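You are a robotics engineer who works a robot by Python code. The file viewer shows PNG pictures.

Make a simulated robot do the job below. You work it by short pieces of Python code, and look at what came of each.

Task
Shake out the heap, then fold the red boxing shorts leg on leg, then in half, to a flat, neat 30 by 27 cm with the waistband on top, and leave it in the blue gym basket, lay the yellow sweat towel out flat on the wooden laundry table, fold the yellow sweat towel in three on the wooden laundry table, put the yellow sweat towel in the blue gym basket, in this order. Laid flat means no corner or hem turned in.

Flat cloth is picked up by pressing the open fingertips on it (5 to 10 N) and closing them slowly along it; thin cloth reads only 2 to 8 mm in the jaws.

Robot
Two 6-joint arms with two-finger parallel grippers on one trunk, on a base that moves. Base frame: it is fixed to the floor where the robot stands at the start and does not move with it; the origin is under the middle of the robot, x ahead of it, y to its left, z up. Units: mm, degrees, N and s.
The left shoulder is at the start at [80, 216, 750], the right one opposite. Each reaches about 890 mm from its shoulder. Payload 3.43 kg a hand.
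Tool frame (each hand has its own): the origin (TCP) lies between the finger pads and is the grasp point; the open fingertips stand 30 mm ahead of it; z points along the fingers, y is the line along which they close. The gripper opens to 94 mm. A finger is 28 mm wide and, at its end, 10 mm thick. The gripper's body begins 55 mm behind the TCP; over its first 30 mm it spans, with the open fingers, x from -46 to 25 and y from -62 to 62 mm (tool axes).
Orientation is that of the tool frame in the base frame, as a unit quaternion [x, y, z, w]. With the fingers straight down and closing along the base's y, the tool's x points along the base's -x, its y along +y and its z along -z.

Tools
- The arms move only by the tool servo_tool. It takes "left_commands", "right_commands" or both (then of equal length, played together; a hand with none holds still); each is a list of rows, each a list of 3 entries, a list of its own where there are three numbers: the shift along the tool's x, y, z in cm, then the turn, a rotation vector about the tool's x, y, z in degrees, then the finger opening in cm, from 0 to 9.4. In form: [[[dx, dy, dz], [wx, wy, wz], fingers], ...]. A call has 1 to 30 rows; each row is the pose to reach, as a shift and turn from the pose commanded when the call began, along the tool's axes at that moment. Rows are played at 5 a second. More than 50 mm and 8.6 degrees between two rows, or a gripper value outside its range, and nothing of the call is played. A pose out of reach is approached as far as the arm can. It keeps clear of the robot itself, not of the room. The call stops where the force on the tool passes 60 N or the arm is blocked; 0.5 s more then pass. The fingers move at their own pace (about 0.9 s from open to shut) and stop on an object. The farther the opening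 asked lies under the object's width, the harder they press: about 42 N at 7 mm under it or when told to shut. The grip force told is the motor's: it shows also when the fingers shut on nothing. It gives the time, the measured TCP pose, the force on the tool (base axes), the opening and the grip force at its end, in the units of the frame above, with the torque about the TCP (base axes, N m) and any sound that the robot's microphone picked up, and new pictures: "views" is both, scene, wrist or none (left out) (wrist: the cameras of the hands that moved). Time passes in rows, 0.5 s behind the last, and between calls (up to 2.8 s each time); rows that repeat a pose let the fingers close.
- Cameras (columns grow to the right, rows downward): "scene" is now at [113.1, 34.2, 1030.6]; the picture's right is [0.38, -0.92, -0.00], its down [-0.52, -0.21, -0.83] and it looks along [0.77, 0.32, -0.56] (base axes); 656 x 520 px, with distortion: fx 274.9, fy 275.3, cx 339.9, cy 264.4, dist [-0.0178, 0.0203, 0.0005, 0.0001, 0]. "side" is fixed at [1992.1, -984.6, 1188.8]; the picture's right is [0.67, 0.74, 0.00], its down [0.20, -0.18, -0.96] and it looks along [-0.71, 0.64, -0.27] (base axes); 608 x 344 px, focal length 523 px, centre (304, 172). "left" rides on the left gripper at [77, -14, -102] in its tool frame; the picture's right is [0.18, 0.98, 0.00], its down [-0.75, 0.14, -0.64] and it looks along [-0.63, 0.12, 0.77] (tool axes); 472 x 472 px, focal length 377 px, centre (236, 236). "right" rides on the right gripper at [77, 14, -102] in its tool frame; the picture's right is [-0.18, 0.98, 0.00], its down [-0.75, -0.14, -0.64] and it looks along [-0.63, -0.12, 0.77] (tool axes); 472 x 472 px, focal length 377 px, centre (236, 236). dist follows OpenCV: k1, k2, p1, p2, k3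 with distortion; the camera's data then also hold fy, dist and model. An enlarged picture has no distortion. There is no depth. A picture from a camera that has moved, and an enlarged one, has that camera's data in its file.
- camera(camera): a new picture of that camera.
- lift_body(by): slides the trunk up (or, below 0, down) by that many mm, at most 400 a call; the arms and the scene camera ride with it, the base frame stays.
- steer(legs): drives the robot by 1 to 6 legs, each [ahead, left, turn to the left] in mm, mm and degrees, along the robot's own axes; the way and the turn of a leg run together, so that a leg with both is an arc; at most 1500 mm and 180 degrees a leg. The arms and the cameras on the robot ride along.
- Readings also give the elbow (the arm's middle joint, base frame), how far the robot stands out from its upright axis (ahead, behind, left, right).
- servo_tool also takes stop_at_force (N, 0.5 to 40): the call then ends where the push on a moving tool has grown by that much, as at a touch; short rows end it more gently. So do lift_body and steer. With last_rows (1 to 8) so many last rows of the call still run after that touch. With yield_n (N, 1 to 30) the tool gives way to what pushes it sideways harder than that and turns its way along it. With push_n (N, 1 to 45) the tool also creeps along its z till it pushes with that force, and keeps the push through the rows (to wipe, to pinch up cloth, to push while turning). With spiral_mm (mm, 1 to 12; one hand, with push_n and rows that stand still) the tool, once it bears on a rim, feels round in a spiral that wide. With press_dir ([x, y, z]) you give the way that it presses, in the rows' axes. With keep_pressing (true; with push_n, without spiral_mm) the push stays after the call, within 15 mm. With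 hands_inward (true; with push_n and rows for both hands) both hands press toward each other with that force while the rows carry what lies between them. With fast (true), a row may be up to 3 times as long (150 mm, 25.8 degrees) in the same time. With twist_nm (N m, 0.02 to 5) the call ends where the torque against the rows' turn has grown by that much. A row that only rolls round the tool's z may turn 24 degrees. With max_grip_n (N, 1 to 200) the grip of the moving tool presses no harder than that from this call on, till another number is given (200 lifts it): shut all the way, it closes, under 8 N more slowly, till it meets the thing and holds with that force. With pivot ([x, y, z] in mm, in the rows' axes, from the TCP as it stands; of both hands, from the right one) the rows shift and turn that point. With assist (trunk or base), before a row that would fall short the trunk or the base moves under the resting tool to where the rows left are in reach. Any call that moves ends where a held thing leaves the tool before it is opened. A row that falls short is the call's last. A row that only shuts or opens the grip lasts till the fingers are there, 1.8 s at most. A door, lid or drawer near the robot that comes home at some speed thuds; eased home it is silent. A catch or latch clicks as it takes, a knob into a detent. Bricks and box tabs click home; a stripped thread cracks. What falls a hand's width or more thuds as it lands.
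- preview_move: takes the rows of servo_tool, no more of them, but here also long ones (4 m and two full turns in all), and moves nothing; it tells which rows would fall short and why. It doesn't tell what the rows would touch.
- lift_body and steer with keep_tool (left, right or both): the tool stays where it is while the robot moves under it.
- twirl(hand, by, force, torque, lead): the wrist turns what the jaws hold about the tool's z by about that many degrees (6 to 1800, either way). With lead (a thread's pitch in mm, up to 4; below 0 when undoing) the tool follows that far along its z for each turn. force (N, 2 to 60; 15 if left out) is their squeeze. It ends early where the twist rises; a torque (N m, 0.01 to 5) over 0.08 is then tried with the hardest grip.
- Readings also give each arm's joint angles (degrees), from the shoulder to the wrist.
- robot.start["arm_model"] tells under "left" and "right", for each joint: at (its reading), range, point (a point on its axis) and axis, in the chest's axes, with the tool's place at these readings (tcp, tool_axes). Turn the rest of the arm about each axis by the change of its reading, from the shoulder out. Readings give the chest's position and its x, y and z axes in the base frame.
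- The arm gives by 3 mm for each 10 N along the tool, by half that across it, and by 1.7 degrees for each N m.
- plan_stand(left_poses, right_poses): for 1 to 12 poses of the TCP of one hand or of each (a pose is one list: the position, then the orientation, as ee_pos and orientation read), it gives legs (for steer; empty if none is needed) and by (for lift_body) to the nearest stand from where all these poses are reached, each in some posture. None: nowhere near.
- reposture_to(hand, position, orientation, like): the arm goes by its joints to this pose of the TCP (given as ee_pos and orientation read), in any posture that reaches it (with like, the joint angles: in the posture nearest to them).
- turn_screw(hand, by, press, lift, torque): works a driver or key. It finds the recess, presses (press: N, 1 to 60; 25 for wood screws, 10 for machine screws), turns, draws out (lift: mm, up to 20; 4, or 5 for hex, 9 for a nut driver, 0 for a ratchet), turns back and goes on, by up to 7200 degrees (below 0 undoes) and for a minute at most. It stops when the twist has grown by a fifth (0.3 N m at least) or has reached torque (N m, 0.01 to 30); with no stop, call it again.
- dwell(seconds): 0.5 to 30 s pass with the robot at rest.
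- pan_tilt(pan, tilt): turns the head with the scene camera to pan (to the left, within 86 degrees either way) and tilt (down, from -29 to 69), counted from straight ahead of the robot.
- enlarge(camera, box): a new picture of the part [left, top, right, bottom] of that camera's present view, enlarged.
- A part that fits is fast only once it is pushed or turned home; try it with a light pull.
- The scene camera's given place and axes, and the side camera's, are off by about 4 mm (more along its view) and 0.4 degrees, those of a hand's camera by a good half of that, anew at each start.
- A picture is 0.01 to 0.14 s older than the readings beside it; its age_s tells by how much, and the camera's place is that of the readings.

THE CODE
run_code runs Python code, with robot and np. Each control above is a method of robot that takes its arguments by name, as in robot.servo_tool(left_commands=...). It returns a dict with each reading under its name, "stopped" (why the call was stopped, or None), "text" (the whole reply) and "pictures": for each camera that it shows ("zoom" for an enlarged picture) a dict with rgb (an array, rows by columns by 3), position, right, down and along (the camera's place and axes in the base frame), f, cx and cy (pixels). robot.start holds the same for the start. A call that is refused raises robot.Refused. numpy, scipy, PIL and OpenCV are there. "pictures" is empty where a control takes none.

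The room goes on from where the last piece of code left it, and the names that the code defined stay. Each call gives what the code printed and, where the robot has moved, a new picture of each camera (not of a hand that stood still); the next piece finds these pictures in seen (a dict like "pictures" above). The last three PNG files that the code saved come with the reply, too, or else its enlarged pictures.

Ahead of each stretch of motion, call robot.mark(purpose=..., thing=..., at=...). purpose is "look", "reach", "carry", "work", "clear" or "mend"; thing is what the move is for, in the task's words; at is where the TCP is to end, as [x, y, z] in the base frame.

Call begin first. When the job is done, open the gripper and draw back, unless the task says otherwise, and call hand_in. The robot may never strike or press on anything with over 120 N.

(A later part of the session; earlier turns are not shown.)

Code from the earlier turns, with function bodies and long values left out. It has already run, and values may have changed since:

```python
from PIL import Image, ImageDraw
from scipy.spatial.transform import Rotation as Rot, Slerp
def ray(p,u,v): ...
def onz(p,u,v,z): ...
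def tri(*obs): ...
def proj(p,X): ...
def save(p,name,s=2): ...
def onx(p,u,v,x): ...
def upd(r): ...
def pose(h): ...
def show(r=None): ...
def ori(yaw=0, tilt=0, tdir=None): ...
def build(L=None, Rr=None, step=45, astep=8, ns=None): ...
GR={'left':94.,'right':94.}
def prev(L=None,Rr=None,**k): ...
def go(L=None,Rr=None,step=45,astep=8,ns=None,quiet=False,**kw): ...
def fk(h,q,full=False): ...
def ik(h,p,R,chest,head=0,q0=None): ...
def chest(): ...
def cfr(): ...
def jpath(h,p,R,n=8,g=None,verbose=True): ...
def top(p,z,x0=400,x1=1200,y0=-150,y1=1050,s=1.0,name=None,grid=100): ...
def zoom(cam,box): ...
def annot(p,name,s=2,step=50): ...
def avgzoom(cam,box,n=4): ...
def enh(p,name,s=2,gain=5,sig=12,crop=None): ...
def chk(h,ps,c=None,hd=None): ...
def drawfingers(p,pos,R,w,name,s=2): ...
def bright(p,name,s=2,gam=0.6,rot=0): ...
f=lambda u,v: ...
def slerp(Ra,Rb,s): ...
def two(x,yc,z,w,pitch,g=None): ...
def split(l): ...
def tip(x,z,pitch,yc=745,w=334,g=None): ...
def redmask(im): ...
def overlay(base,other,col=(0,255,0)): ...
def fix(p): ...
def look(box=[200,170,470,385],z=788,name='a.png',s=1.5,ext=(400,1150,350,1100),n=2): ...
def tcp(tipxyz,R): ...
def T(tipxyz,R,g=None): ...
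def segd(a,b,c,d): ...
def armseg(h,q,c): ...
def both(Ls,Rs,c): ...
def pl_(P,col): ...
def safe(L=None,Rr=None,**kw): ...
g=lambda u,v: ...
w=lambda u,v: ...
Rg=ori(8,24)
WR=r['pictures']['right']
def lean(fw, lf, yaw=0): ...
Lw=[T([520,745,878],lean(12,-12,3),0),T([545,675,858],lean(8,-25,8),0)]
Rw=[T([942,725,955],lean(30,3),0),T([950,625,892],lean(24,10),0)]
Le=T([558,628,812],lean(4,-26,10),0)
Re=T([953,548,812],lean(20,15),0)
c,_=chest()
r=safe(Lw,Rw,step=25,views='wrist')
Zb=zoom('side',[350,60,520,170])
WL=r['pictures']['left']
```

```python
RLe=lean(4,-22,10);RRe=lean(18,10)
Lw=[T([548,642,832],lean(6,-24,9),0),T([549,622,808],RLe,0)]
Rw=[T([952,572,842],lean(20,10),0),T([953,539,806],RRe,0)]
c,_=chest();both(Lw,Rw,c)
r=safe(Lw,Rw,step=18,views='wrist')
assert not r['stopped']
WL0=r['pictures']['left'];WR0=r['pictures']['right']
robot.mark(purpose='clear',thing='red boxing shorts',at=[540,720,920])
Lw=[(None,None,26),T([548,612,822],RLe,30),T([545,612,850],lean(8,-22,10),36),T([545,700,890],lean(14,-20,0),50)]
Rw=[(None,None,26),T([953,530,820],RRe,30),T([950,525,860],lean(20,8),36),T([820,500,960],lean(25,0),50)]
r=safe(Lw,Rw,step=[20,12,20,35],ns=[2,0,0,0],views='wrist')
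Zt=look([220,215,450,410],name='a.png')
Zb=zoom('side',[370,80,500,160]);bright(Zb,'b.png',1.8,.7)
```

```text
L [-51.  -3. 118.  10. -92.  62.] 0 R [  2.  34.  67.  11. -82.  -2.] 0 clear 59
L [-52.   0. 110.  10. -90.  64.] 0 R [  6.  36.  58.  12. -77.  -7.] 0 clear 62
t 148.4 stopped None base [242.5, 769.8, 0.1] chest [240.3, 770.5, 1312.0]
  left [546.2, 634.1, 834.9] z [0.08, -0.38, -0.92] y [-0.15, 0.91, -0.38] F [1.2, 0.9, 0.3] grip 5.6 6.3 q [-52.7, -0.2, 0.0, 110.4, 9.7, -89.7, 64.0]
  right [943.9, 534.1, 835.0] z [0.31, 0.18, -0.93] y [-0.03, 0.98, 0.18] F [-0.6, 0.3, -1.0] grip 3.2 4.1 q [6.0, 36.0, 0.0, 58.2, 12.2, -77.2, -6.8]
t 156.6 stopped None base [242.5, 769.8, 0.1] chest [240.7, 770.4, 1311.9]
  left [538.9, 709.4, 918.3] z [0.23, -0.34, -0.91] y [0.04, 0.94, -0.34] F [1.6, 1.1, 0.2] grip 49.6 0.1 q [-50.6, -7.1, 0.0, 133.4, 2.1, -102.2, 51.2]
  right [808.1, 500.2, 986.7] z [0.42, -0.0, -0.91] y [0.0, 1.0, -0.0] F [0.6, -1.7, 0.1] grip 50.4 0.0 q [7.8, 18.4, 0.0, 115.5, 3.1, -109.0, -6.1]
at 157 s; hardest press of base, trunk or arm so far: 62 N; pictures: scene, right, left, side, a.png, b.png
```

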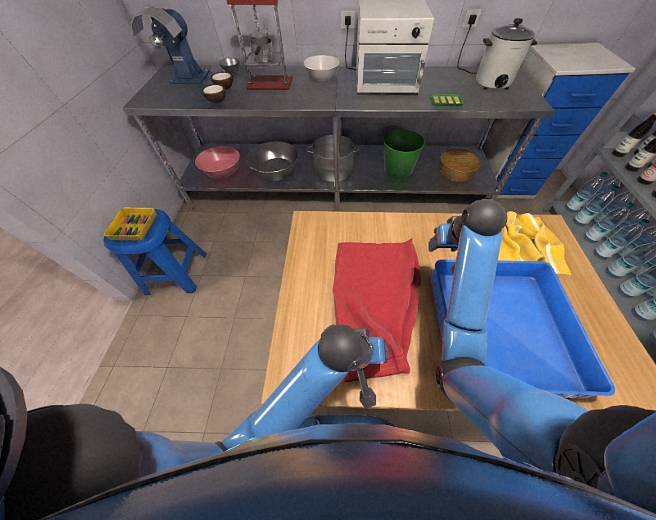

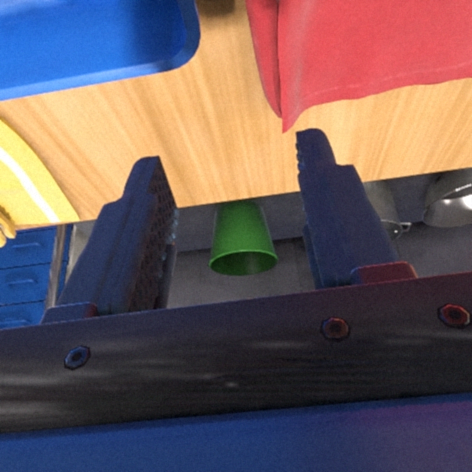

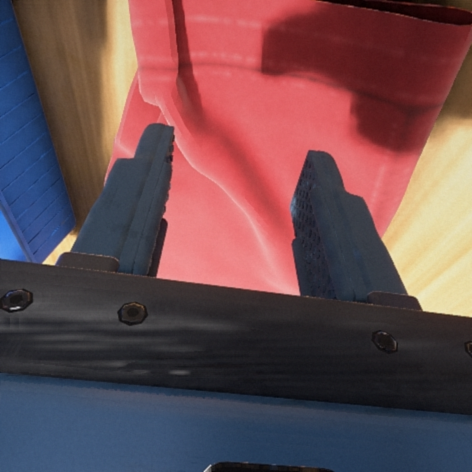

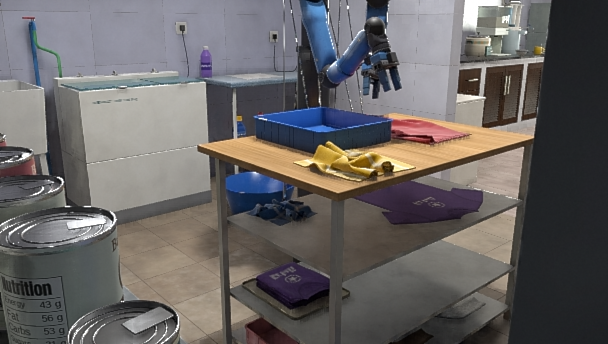

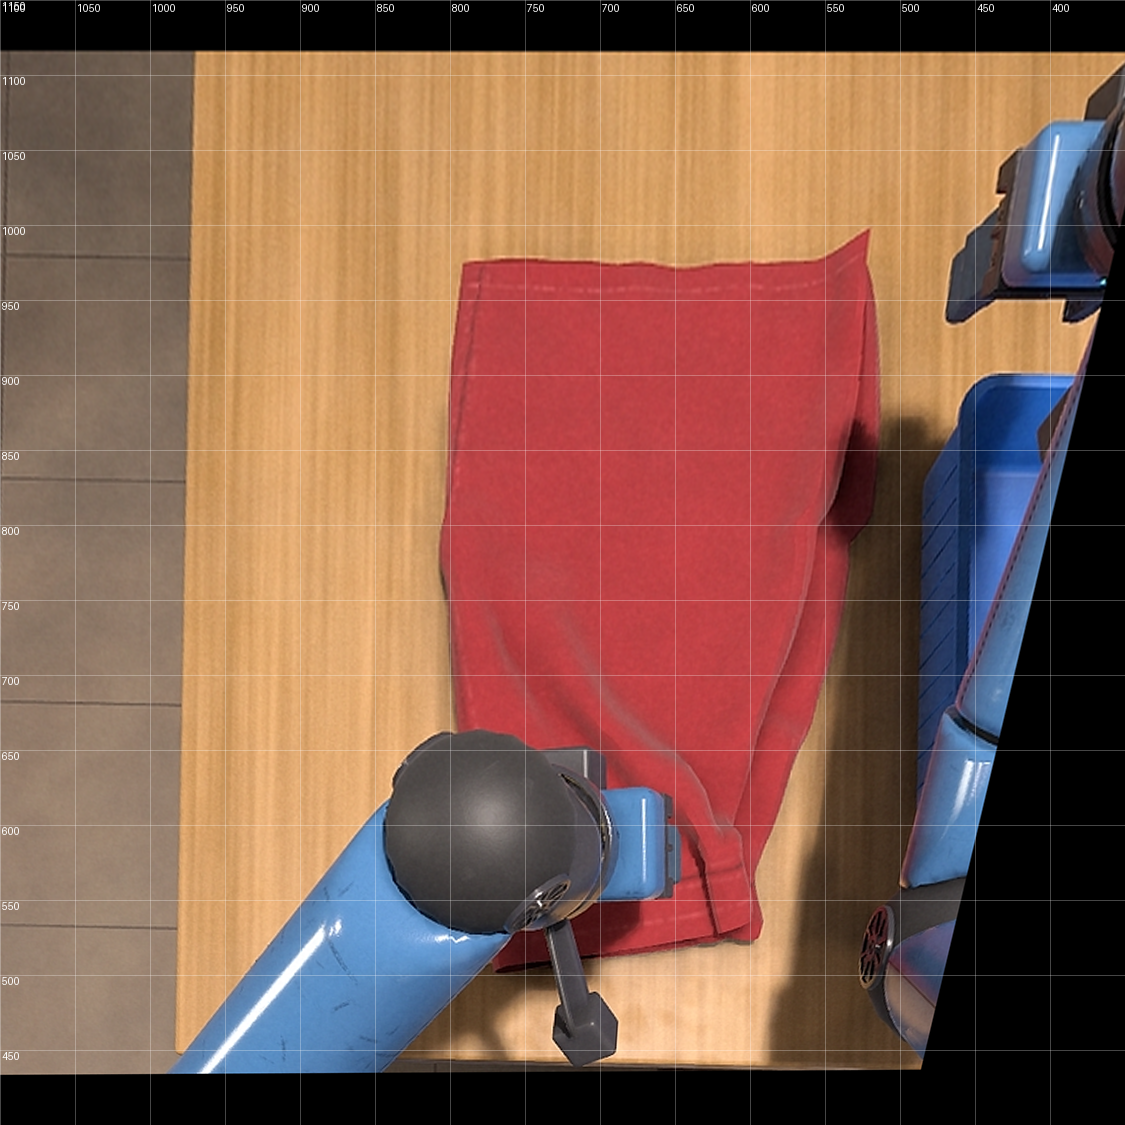

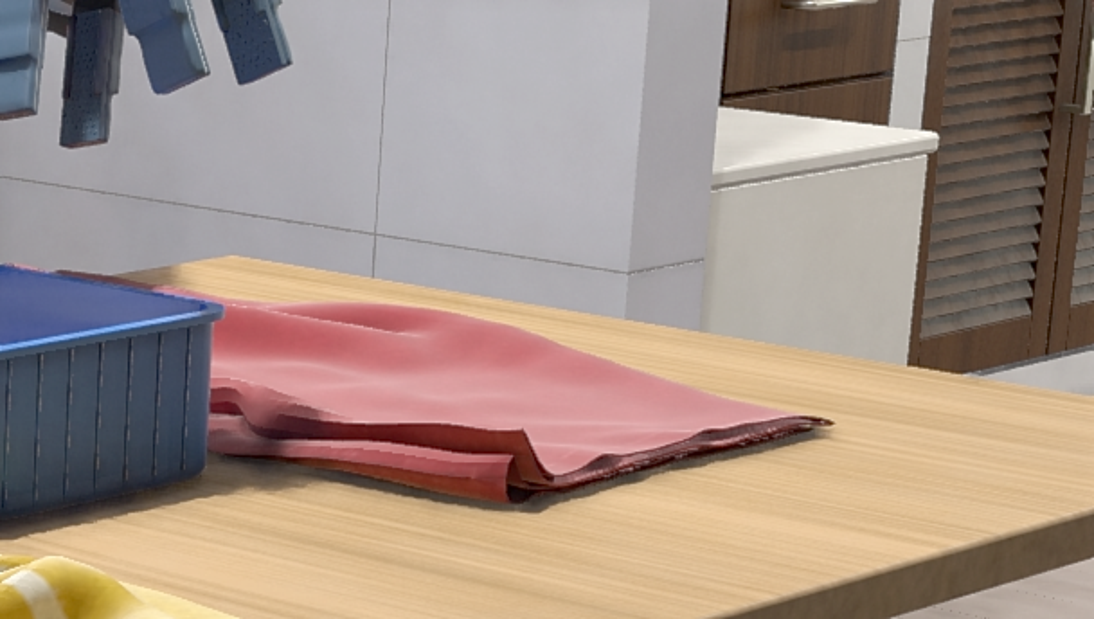

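```python
RLg=lean(10,-10,-84);RRg=lean(10,10,96)
gl=np.array([533,745,790.]);gr=np.array([546,632,790.])
Lw=[([545,760,905],lean(12,-14,-42),60),T(gl+[0,0,50],RLg,64)]
Rw=[([660,560,945],lean(18,5,48),58),T(gr+[0,0,50],RRg,62)]
c,_=chest();both(Lw+[T(gl,RLg),T([560,748,850],lean(16,-10,-85)),T([640,755,915],lean(25,-10,-86)),T([745,760,935],lean(22,-10,-87)),T([915,770,822],lean(12,-10,-90))],Rw+[T(gr,RRg),T([572,635,850],lean(16,10,95)),T([648,642,915],lean(25,10,94)),T([750,647,935],lean(22,10,93)),T([915,657,822],lean(12,10,90))],c)
robot.mark(purpose='reach',thing='red boxing shorts',at=[528,750,820])
r=safe(Lw,Rw,step=35,views='wrist')
WL=r['pictures']['left'];WR=r['pictures']['right']
drawfingers(WL,*T(gl,RLg)[:2],64,'b.png');drawfingers(WR,*T(gr,RRg)[:2],62,'c.png')
```

```text
L [ -44.  -10.  135.    2. -106.    3.] 0 R [   3.   -3.  136.    6. -115.  -47.] 1 clear 138
L [ -49.  -11.  129.   -1. -104.  -35.] 0 R [ -11.  -24.  139.    8. -103.  -82.] 0 clear 35
L [-49. -14. 122.  -1. -95. -35.] 0 R [-11. -26. 131.   8. -93. -84.] 0 clear 35
L [ -48.  -11.  130.   -5. -101.  -38.] 0 R [-12. -23. 140.   6. -98. -81.] 0 clear 34
L [ -41.   -2.  132.   -9. -104.  -49.] 0 R [ -12.  -11.  141.    5. -103.  -80.] 0 clear 33
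L [ -29.   14.  117.   -2. -107.  -59.] 0 R [  -9.    8.  125.    7. -110.  -81.] 0 clear 34
L [-18.  38.  58.   6. -82. -72.] 0 R [ -6.  33.  67.   9. -87. -83.] 0 clear 34
t 159.6 stopped None base [242.5, 769.8, 0.1] chest [240.5, 770.7, 1311.9]
  left [527.2, 749.8, 869.0] z [0.17, -0.17, -0.97] y [0.98, 0.12, 0.15] F [0.7, 0.0, 0.5] grip 64.8 0.0 q [-49.8, -10.7, 0.0, 129.3, -1.3, -104.6, -34.7]
  right [539.7, 626.5, 870.6] z [0.17, 0.17, -0.97] y [-0.98, -0.09, -0.18] F [0.6, -1.4, -1.7] grip 62.4 0.2 q [-10.9, -24.1, 0.0, 139.7, 8.0, -104.0, -82.5]
at 160 s; hardest press of base, trunk or arm so far: 62 N; pictures: scene, right, left, side, b.png, c.png
```

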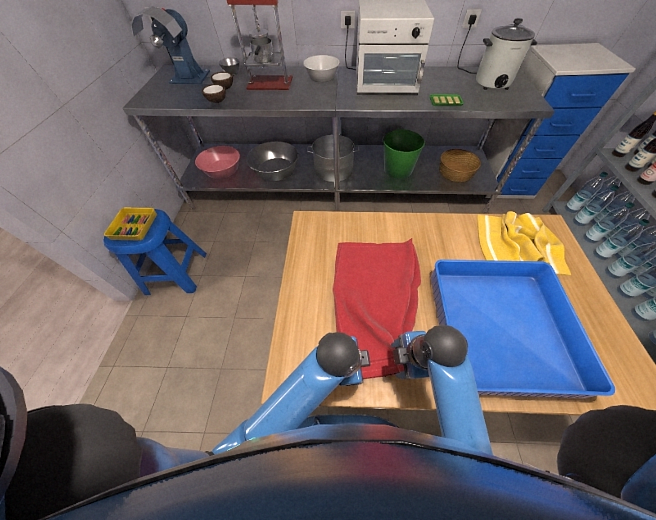

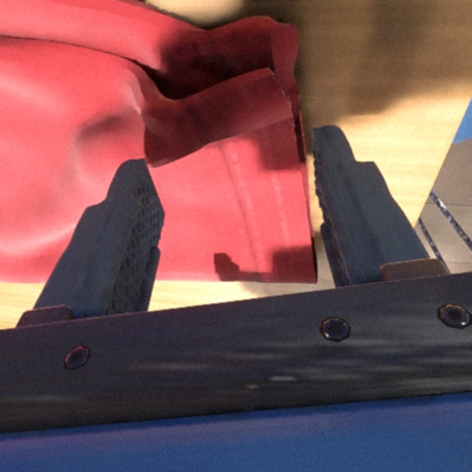

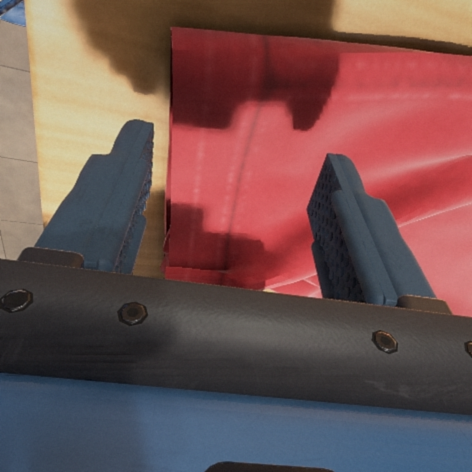

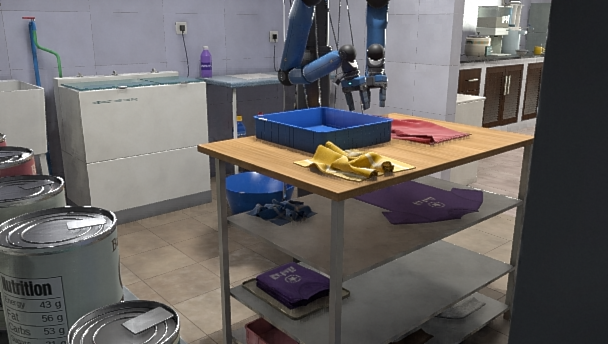

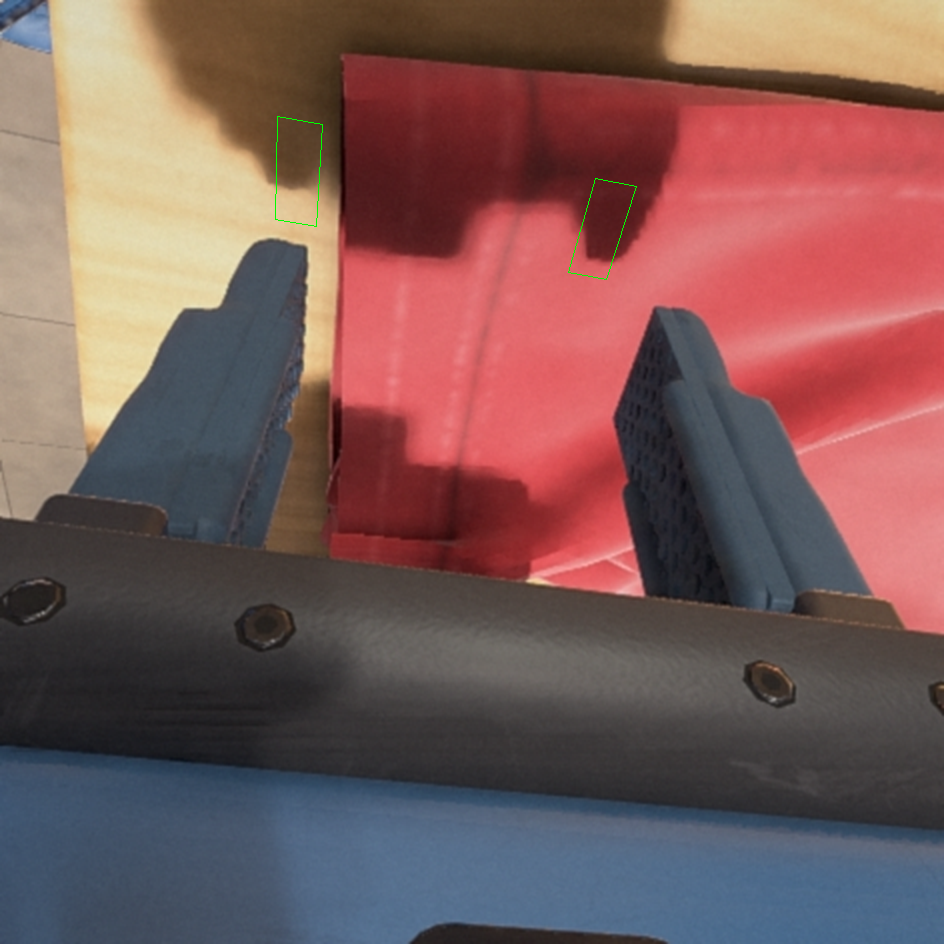

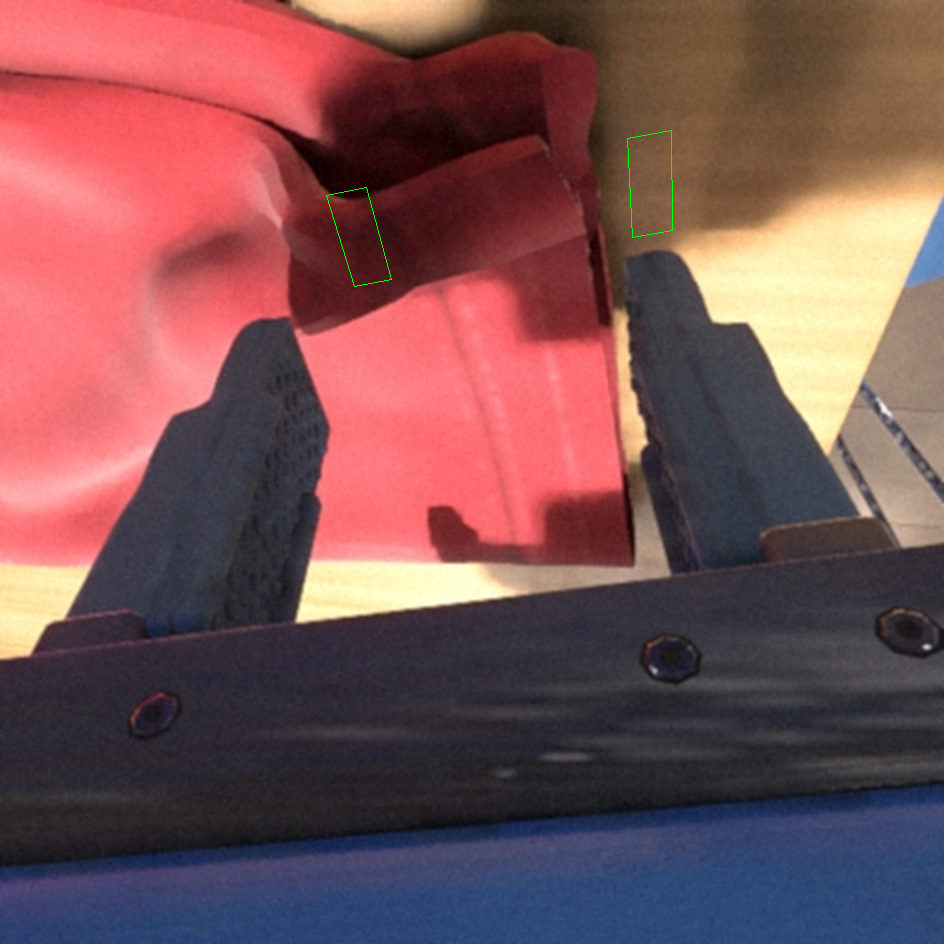

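```python
Zw=avgzoom('right',[120,0,340,200]);bright(Zw,'a.png',2,.55)
Zl=avgzoom('left',[140,220,340,310]);bright(Zl,'b.png',2,.6,180)
Zs=fix(avgzoom('scene',[350,310,440,390]));bright(Zs,'c.png',1.6,.6)
print('free edge at waist',tri((WR,583/2,232/2),(WL,335/2,535/2)))
print([onz(WR,540/2,137/2,z).round() for z in (795,805,815)],[onz(WR,598/2,55/2,z).round() for z in (790,800)])
print('seam on top layer',tri((WR,632/2,565/2),(WL,343/2,55/2)))
```

```text
free edge at waist (array([524.8, 625.7, 808. ]), [0.4, 0.4])
[array([536., 611., 795.]), array([535., 606., 805.]), array([533., 601., 815.])] [array([524., 596., 790.]), array([524., 592., 800.])]
seam on top layer (array([503. , 774.3, 795.6]), [1.4, 1.4])
at 160 s; hardest press of base, trunk or arm so far: 62 N; pictures: a.png, b.png, c.png
```

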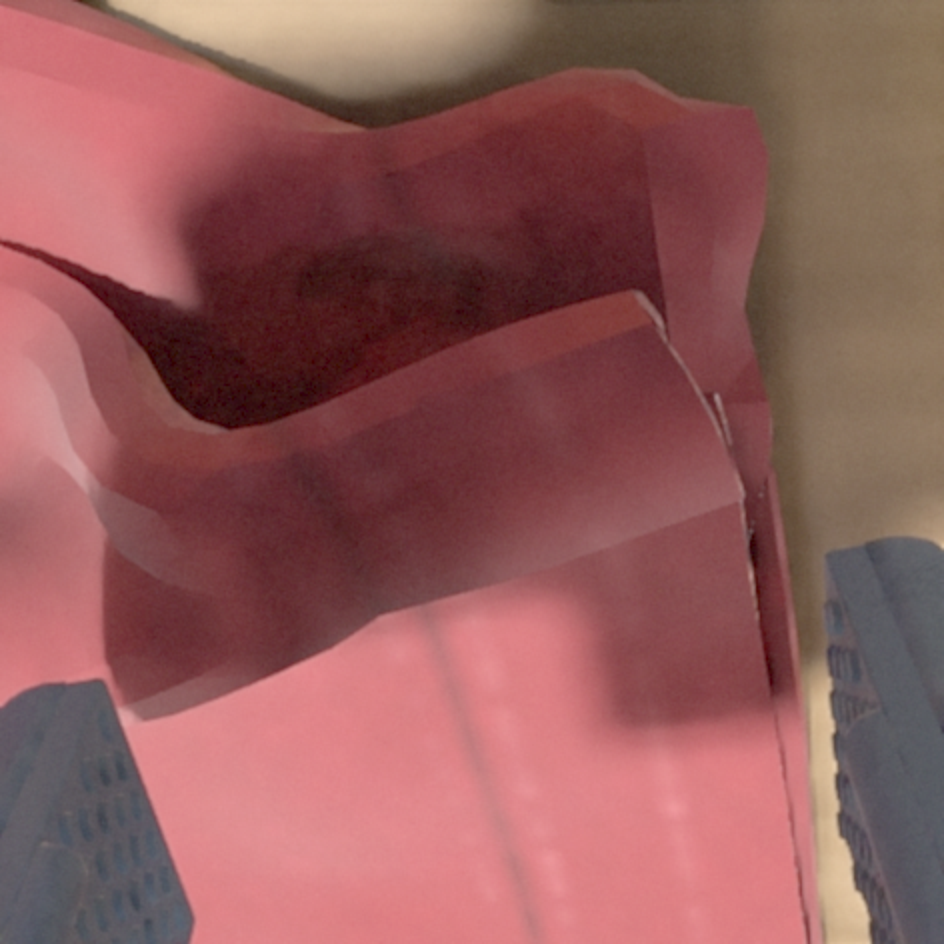

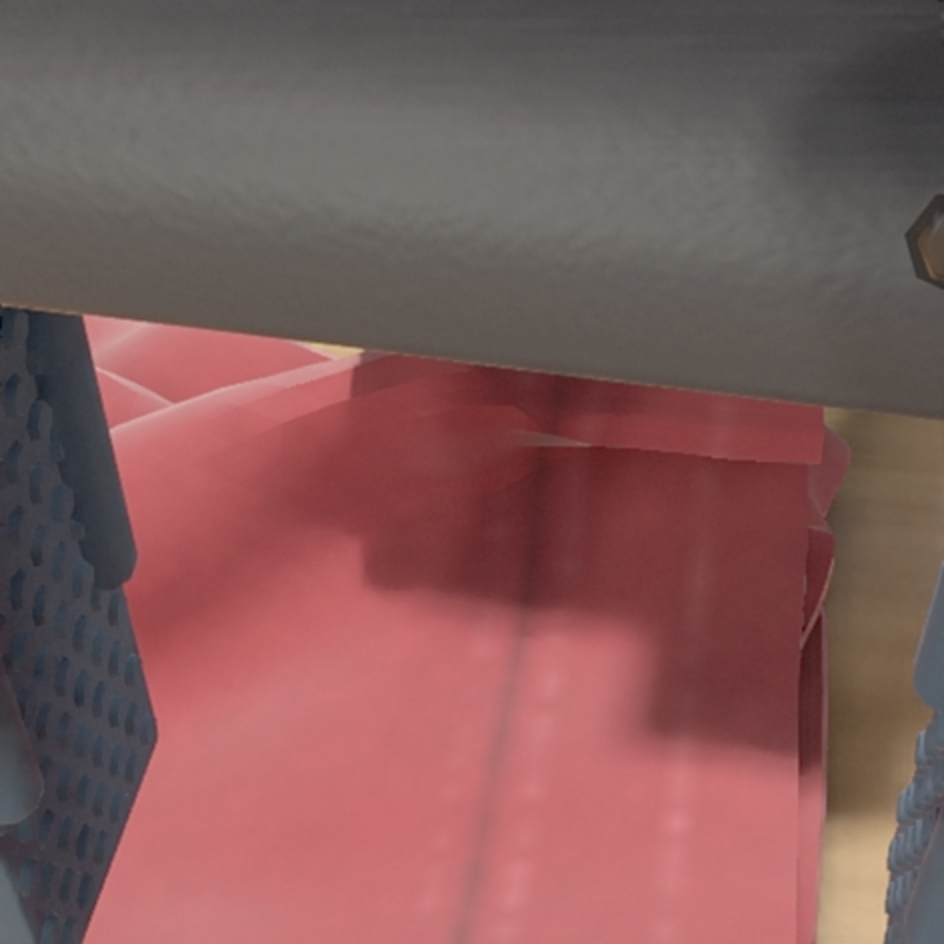

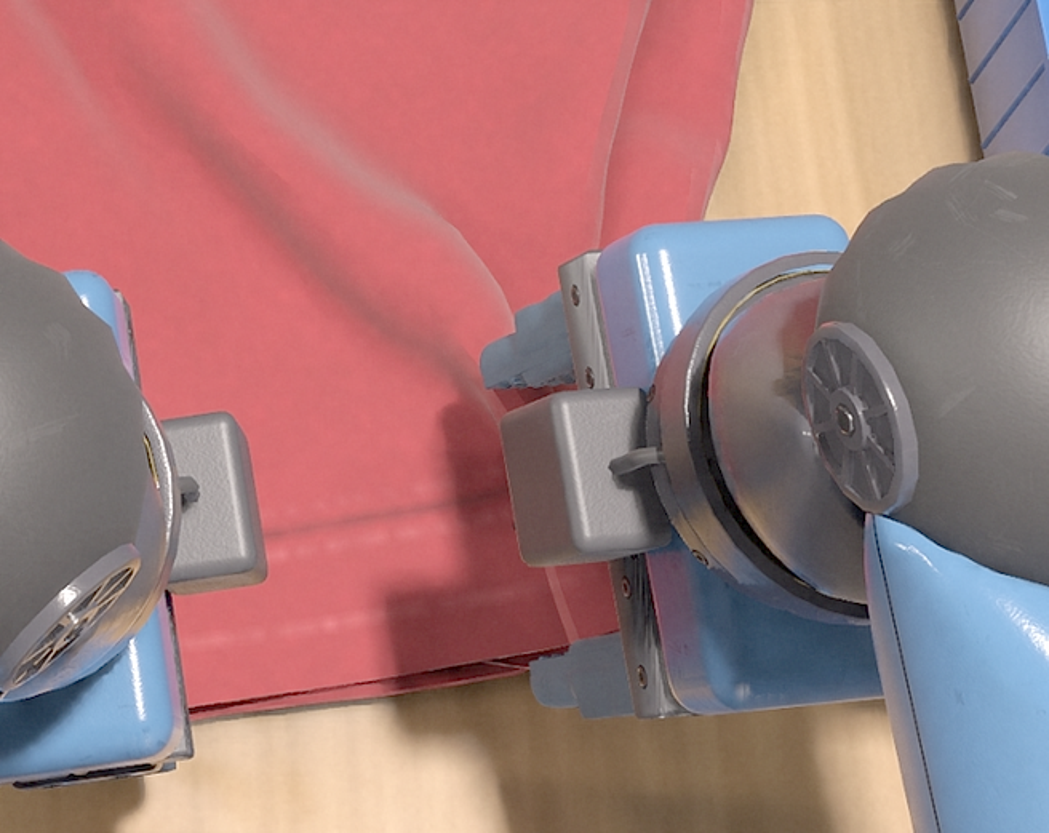

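```python
RLg=lean(5,-9,-84);RRg=lean(5,9,96)
gl=np.array([533,748,790.]);gr=np.array([547,636,790.])
r=safe([T(gl+[0,0,12],RLg,64),T(gl+[0,0,-6],RLg,64)],[T(gr+[0,0,12],RRg,62),T(gr+[0,0,-6],RRg,62)],step=[15,9],stop_at_force=6)
def pinch(hands,n=7,push=8,mid=16,**kw):
    w=[(None,None,None),(None,None,mid),(None,None,0),(None,None,0)]
    return go(w if 'left' in hands else None,w if 'right' in hands else None,ns=[2,n,1,1],push_n=push,**kw)
r=pinch(('left','right'),mid=20,views='wrist')
Zb=zoom('side',[330,80,460,160]);bright(Zb,'b.png',1.8,.7)
```

```text
t 162.7 stopped stopped in row 5 (right hand): the force on the tool changed by as much as was asked; the commanded pose now lies on the row's line, as far along as the tool got base [242.5, 769.8, 0.1] chest [239.6, 770.8, 1311.9]
  left [530.4, 752.7, 815.8] z [0.1, -0.16, -0.98] y [0.99, 0.11, 0.08] F [1.2, -0.3, 2.9] grip 64.8 0.3 q [-46.5, -11.3, 0.0, 120.2, 2.4, -98.3, -37.0]
  right [544.4, 631.3, 816.1] z [0.1, 0.16, -0.98] y [-0.99, -0.09, -0.11] F [0.9, -0.6, 0.3] grip 62.4 0.2 q [-11.6, -22.8, 0.0, 129.1, 8.1, -99.0, -82.4]
  >> stopped in row 5 (right hand): the force on the tool changed by as much as was asked; the commanded pose now lies on the row's line, as far along as the tool got
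t 166.6 stopped stopped in row 8 (left hand): the held thing left the tool; the commanded pose is now the measured one base [242.5, 769.8, 0.1] chest [239.6, 770.8, 1311.7]
  left [531.8, 751.8, 816.3] z [0.11, -0.17, -0.98] y [0.99, 0.11, 0.09] F [1.2, -0.8, 3.7] grip 25.6 1.6 q [-46.6, -11.3, 0.0, 120.3, 2.3, -97.8, -37.1]
  right [545.9, 632.2, 815.6] z [0.11, 0.16, -0.98] y [-0.99, -0.09, -0.13] F [0.7, 0.0, 2.3] grip 24.8 1.9 q [-12.1, -23.0, 0.0, 129.2, 7.7, -98.0, -82.1]
  >> stopped in row 8 (left hand): the held thing left the tool; the commanded pose is now the measured one
at 167 s; hardest press of base, trunk or arm so far: 62 N; pictures: scene, right, left, side, b.png
```

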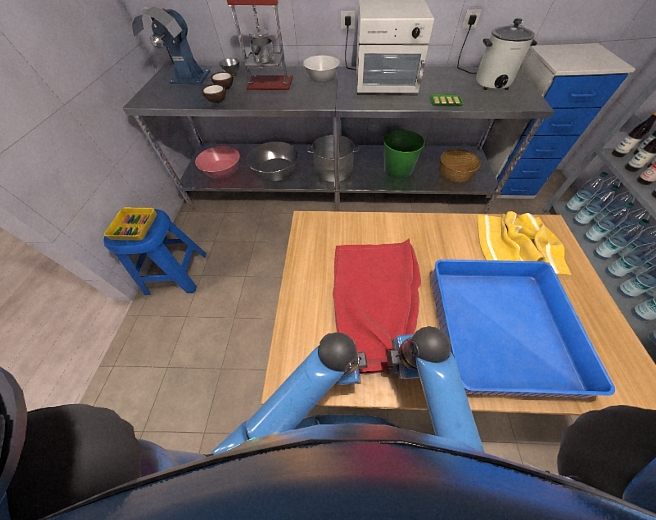

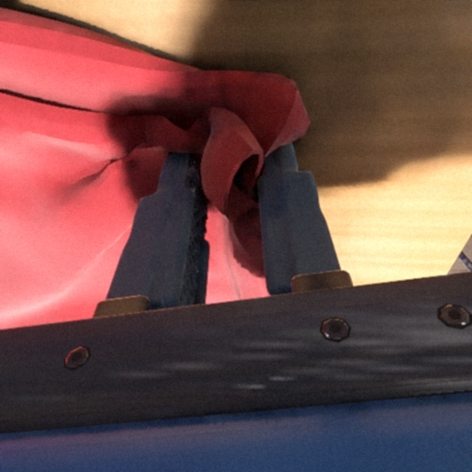

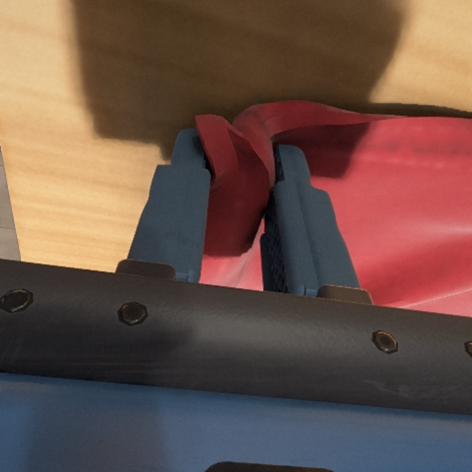

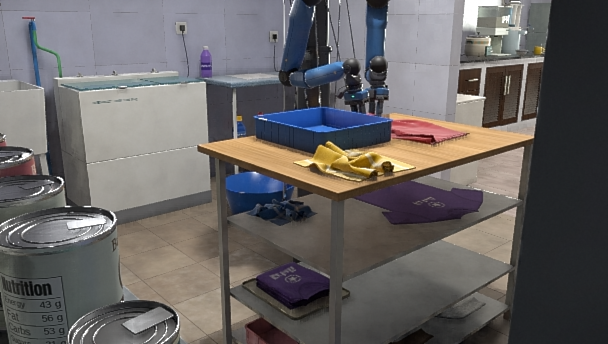

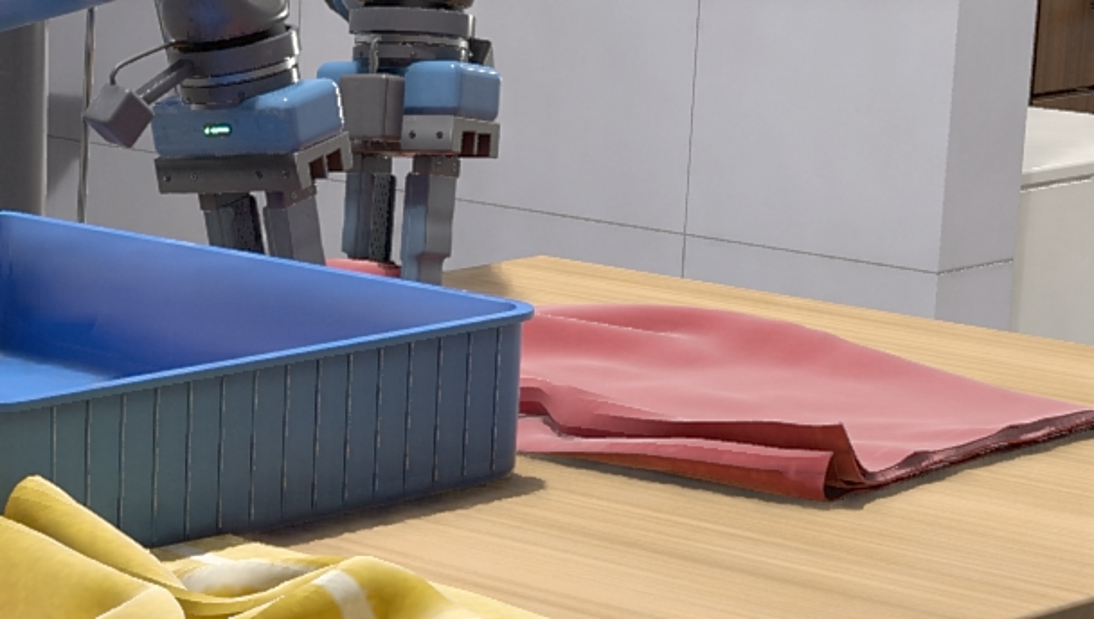

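```python
GR['left']=GR['right']=25
w=[(None,None,0),(None,None,0)]
r=go(w,w,ns=[1,2],push_n=7)
robot.mark(purpose='work',thing='red boxing shorts',at=[560,755,880])
r=safe([T([540,748,815],lean(9,-9,-84),0),T([565,749,850],lean(16,-9,-85),0)],[T([554,636,815],lean(9,9,96),0),T([578,637,850],lean(16,9,95),0)],step=15,views='wrist')
WL=r['pictures']['left'];WR=r['pictures']['right']
Image.fromarray(np.hstack([WL['rgb'][:330],WR['rgb'][:330]])).resize((1416,495),Image.BICUBIC).save('a.png')
Zs=fix(avgzoom('scene',[310,310,440,410]));bright(Zs,'c.png',1.6,.6)
```

```text
t 168.2 stopped None base [242.5, 769.8, 0.1] chest [239.0, 770.9, 1312.0]
  left [532.0, 750.8, 816.5] z [0.11, -0.17, -0.98] y [0.99, 0.11, 0.09] F [1.7, -1.9, 7.3] grip 7.6 24.4 q [-46.6, -11.3, 0.0, 120.2, 2.2, -97.6, -37.0]
  right [546.8, 632.4, 817.8] z [0.11, 0.16, -0.98] y [-0.99, -0.09, -0.13] F [1.1, -0.7, 8.5] grip 10.8 41.9 q [-12.3, -22.9, 0.0, 129.4, 7.4, -98.1, -81.9]
t 169.7 stopped None base [242.5, 769.8, 0.1] chest [239.8, 770.7, 1311.9]
  left [557.7, 753.4, 875.9] z [0.27, -0.15, -0.95] y [0.96, 0.11, 0.25] F [1.7, -3.1, -0.7] grip 7.2 22.1 q [-47.9, -9.2, 0.0, 128.5, -5.6, -102.3, -39.3]
  right [569.4, 632.3, 874.8] z [0.26, 0.16, -0.95] y [-0.96, -0.07, -0.28] F [0.3, 1.5, -1.0] grip 9.6 39.6 q [-12.8, -21.9, 0.0, 138.3, 5.4, -99.2, -80.4]
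at 170 s; hardest press of base, trunk or arm so far: 62 N; pictures: scene, right, left, side, a.png, c.png
```

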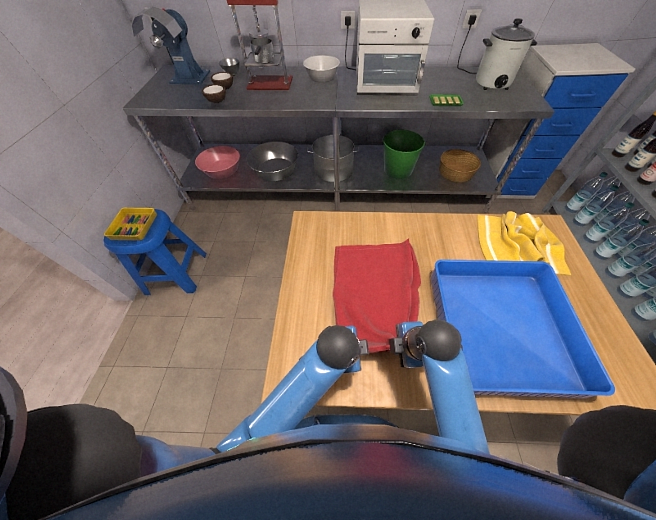

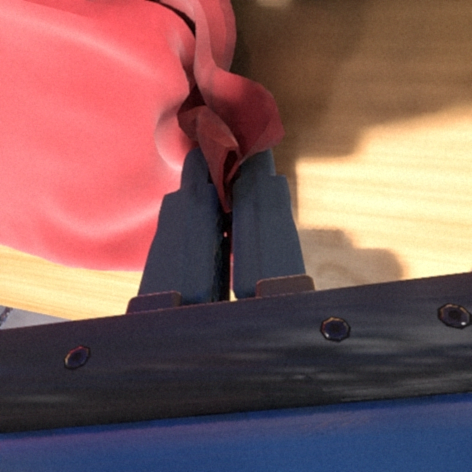

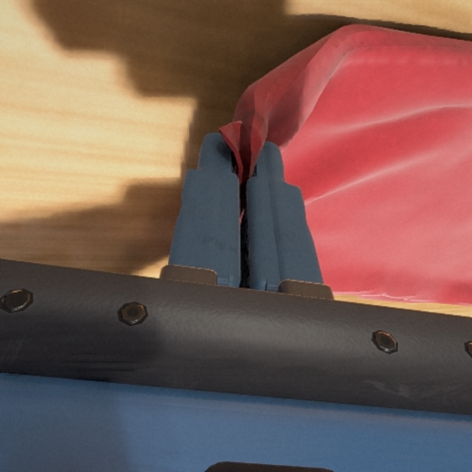

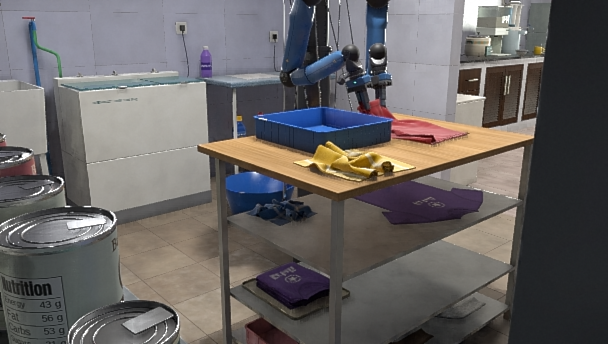

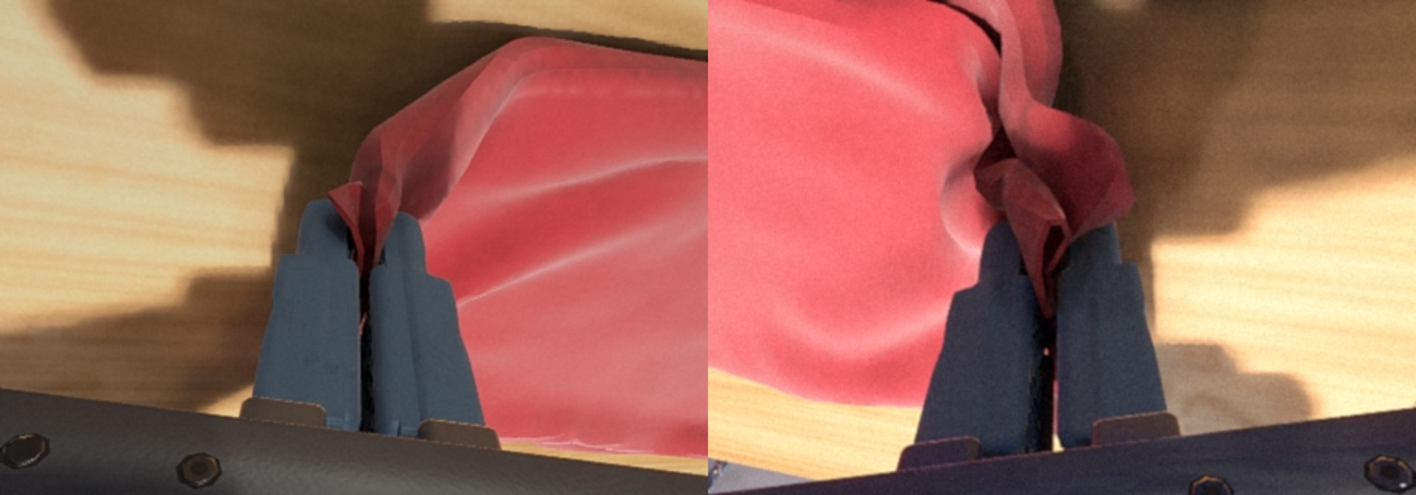

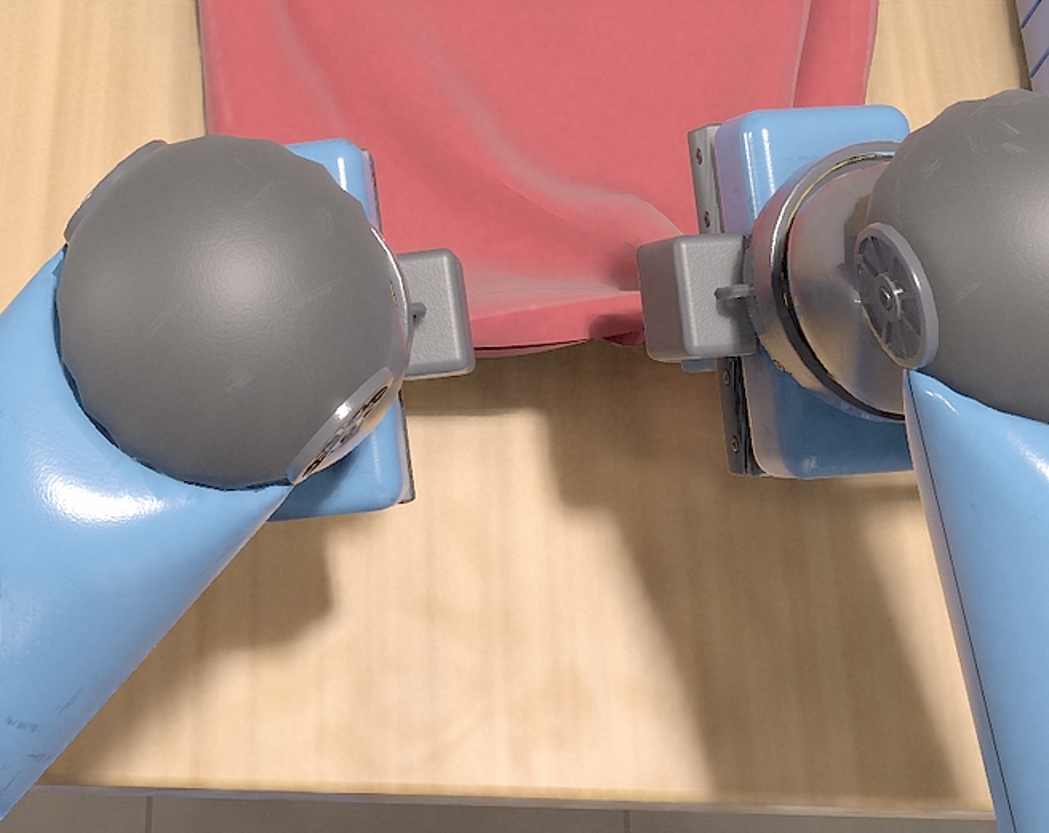

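```python
robot.mark(purpose='work',thing='red boxing shorts',at=[882,773,845])
Lw=[T([630,753,893],lean(22,-9,-86),0),T([725,760,910],lean(20,-9,-87),0),T([820,765,885],lean(14,-9,-89),0),T([872,768,845],lean(12,-9,-90),0),T([890,768,818],lean(12,-9,-90),0)]
Rw=[T([640,640,893],lean(22,9,94),0),T([731,647,910],lean(20,9,93),0),T([823,652,885],lean(14,9,91),0),T([873,655,845],lean(12,9,90),0),T([890,655,818],lean(12,9,90),0)]
r=safe(Lw,Rw,step=[28,28,28,22,15],views='wrist')
WL=r['pictures']['left'];WR=r['pictures']['right']
Image.fromarray(np.hstack([WL['rgb'][:330],WR['rgb'][:330]])).resize((1416,495),Image.BICUBIC).save('c.png')
Zt=look([270,215,450,360],name='a.png',z=795,ext=(600,1100,430,930),s=2)
Zb=zoom('side',[380,80,490,160]);bright(Zb,'b.png',1.8,.7)
```

```text
t 173.9 stopped None base [242.5, 769.8, 0.1] chest [240.4, 770.8, 1311.9]
  left [883.8, 774.0, 848.2] z [0.21, -0.16, -0.96] y [0.98, 0.02, 0.21] F [0.5, -3.4, -0.2] grip 7.2 22.0 q [-19.2, 33.7, 0.0, 65.7, 4.7, -84.8, -70.5]
  right [884.3, 651.4, 847.1] z [0.21, 0.15, -0.97] y [-0.98, 0.02, -0.21] F [-0.9, 1.9, -1.3] grip 9.6 39.4 q [-6.9, 28.6, 0.0, 74.0, 7.3, -89.4, -82.2]
at 174 s; hardest press of base, trunk or arm so far: 62 N; pictures: scene, right, left, side, c.png, a.png, b.png
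```

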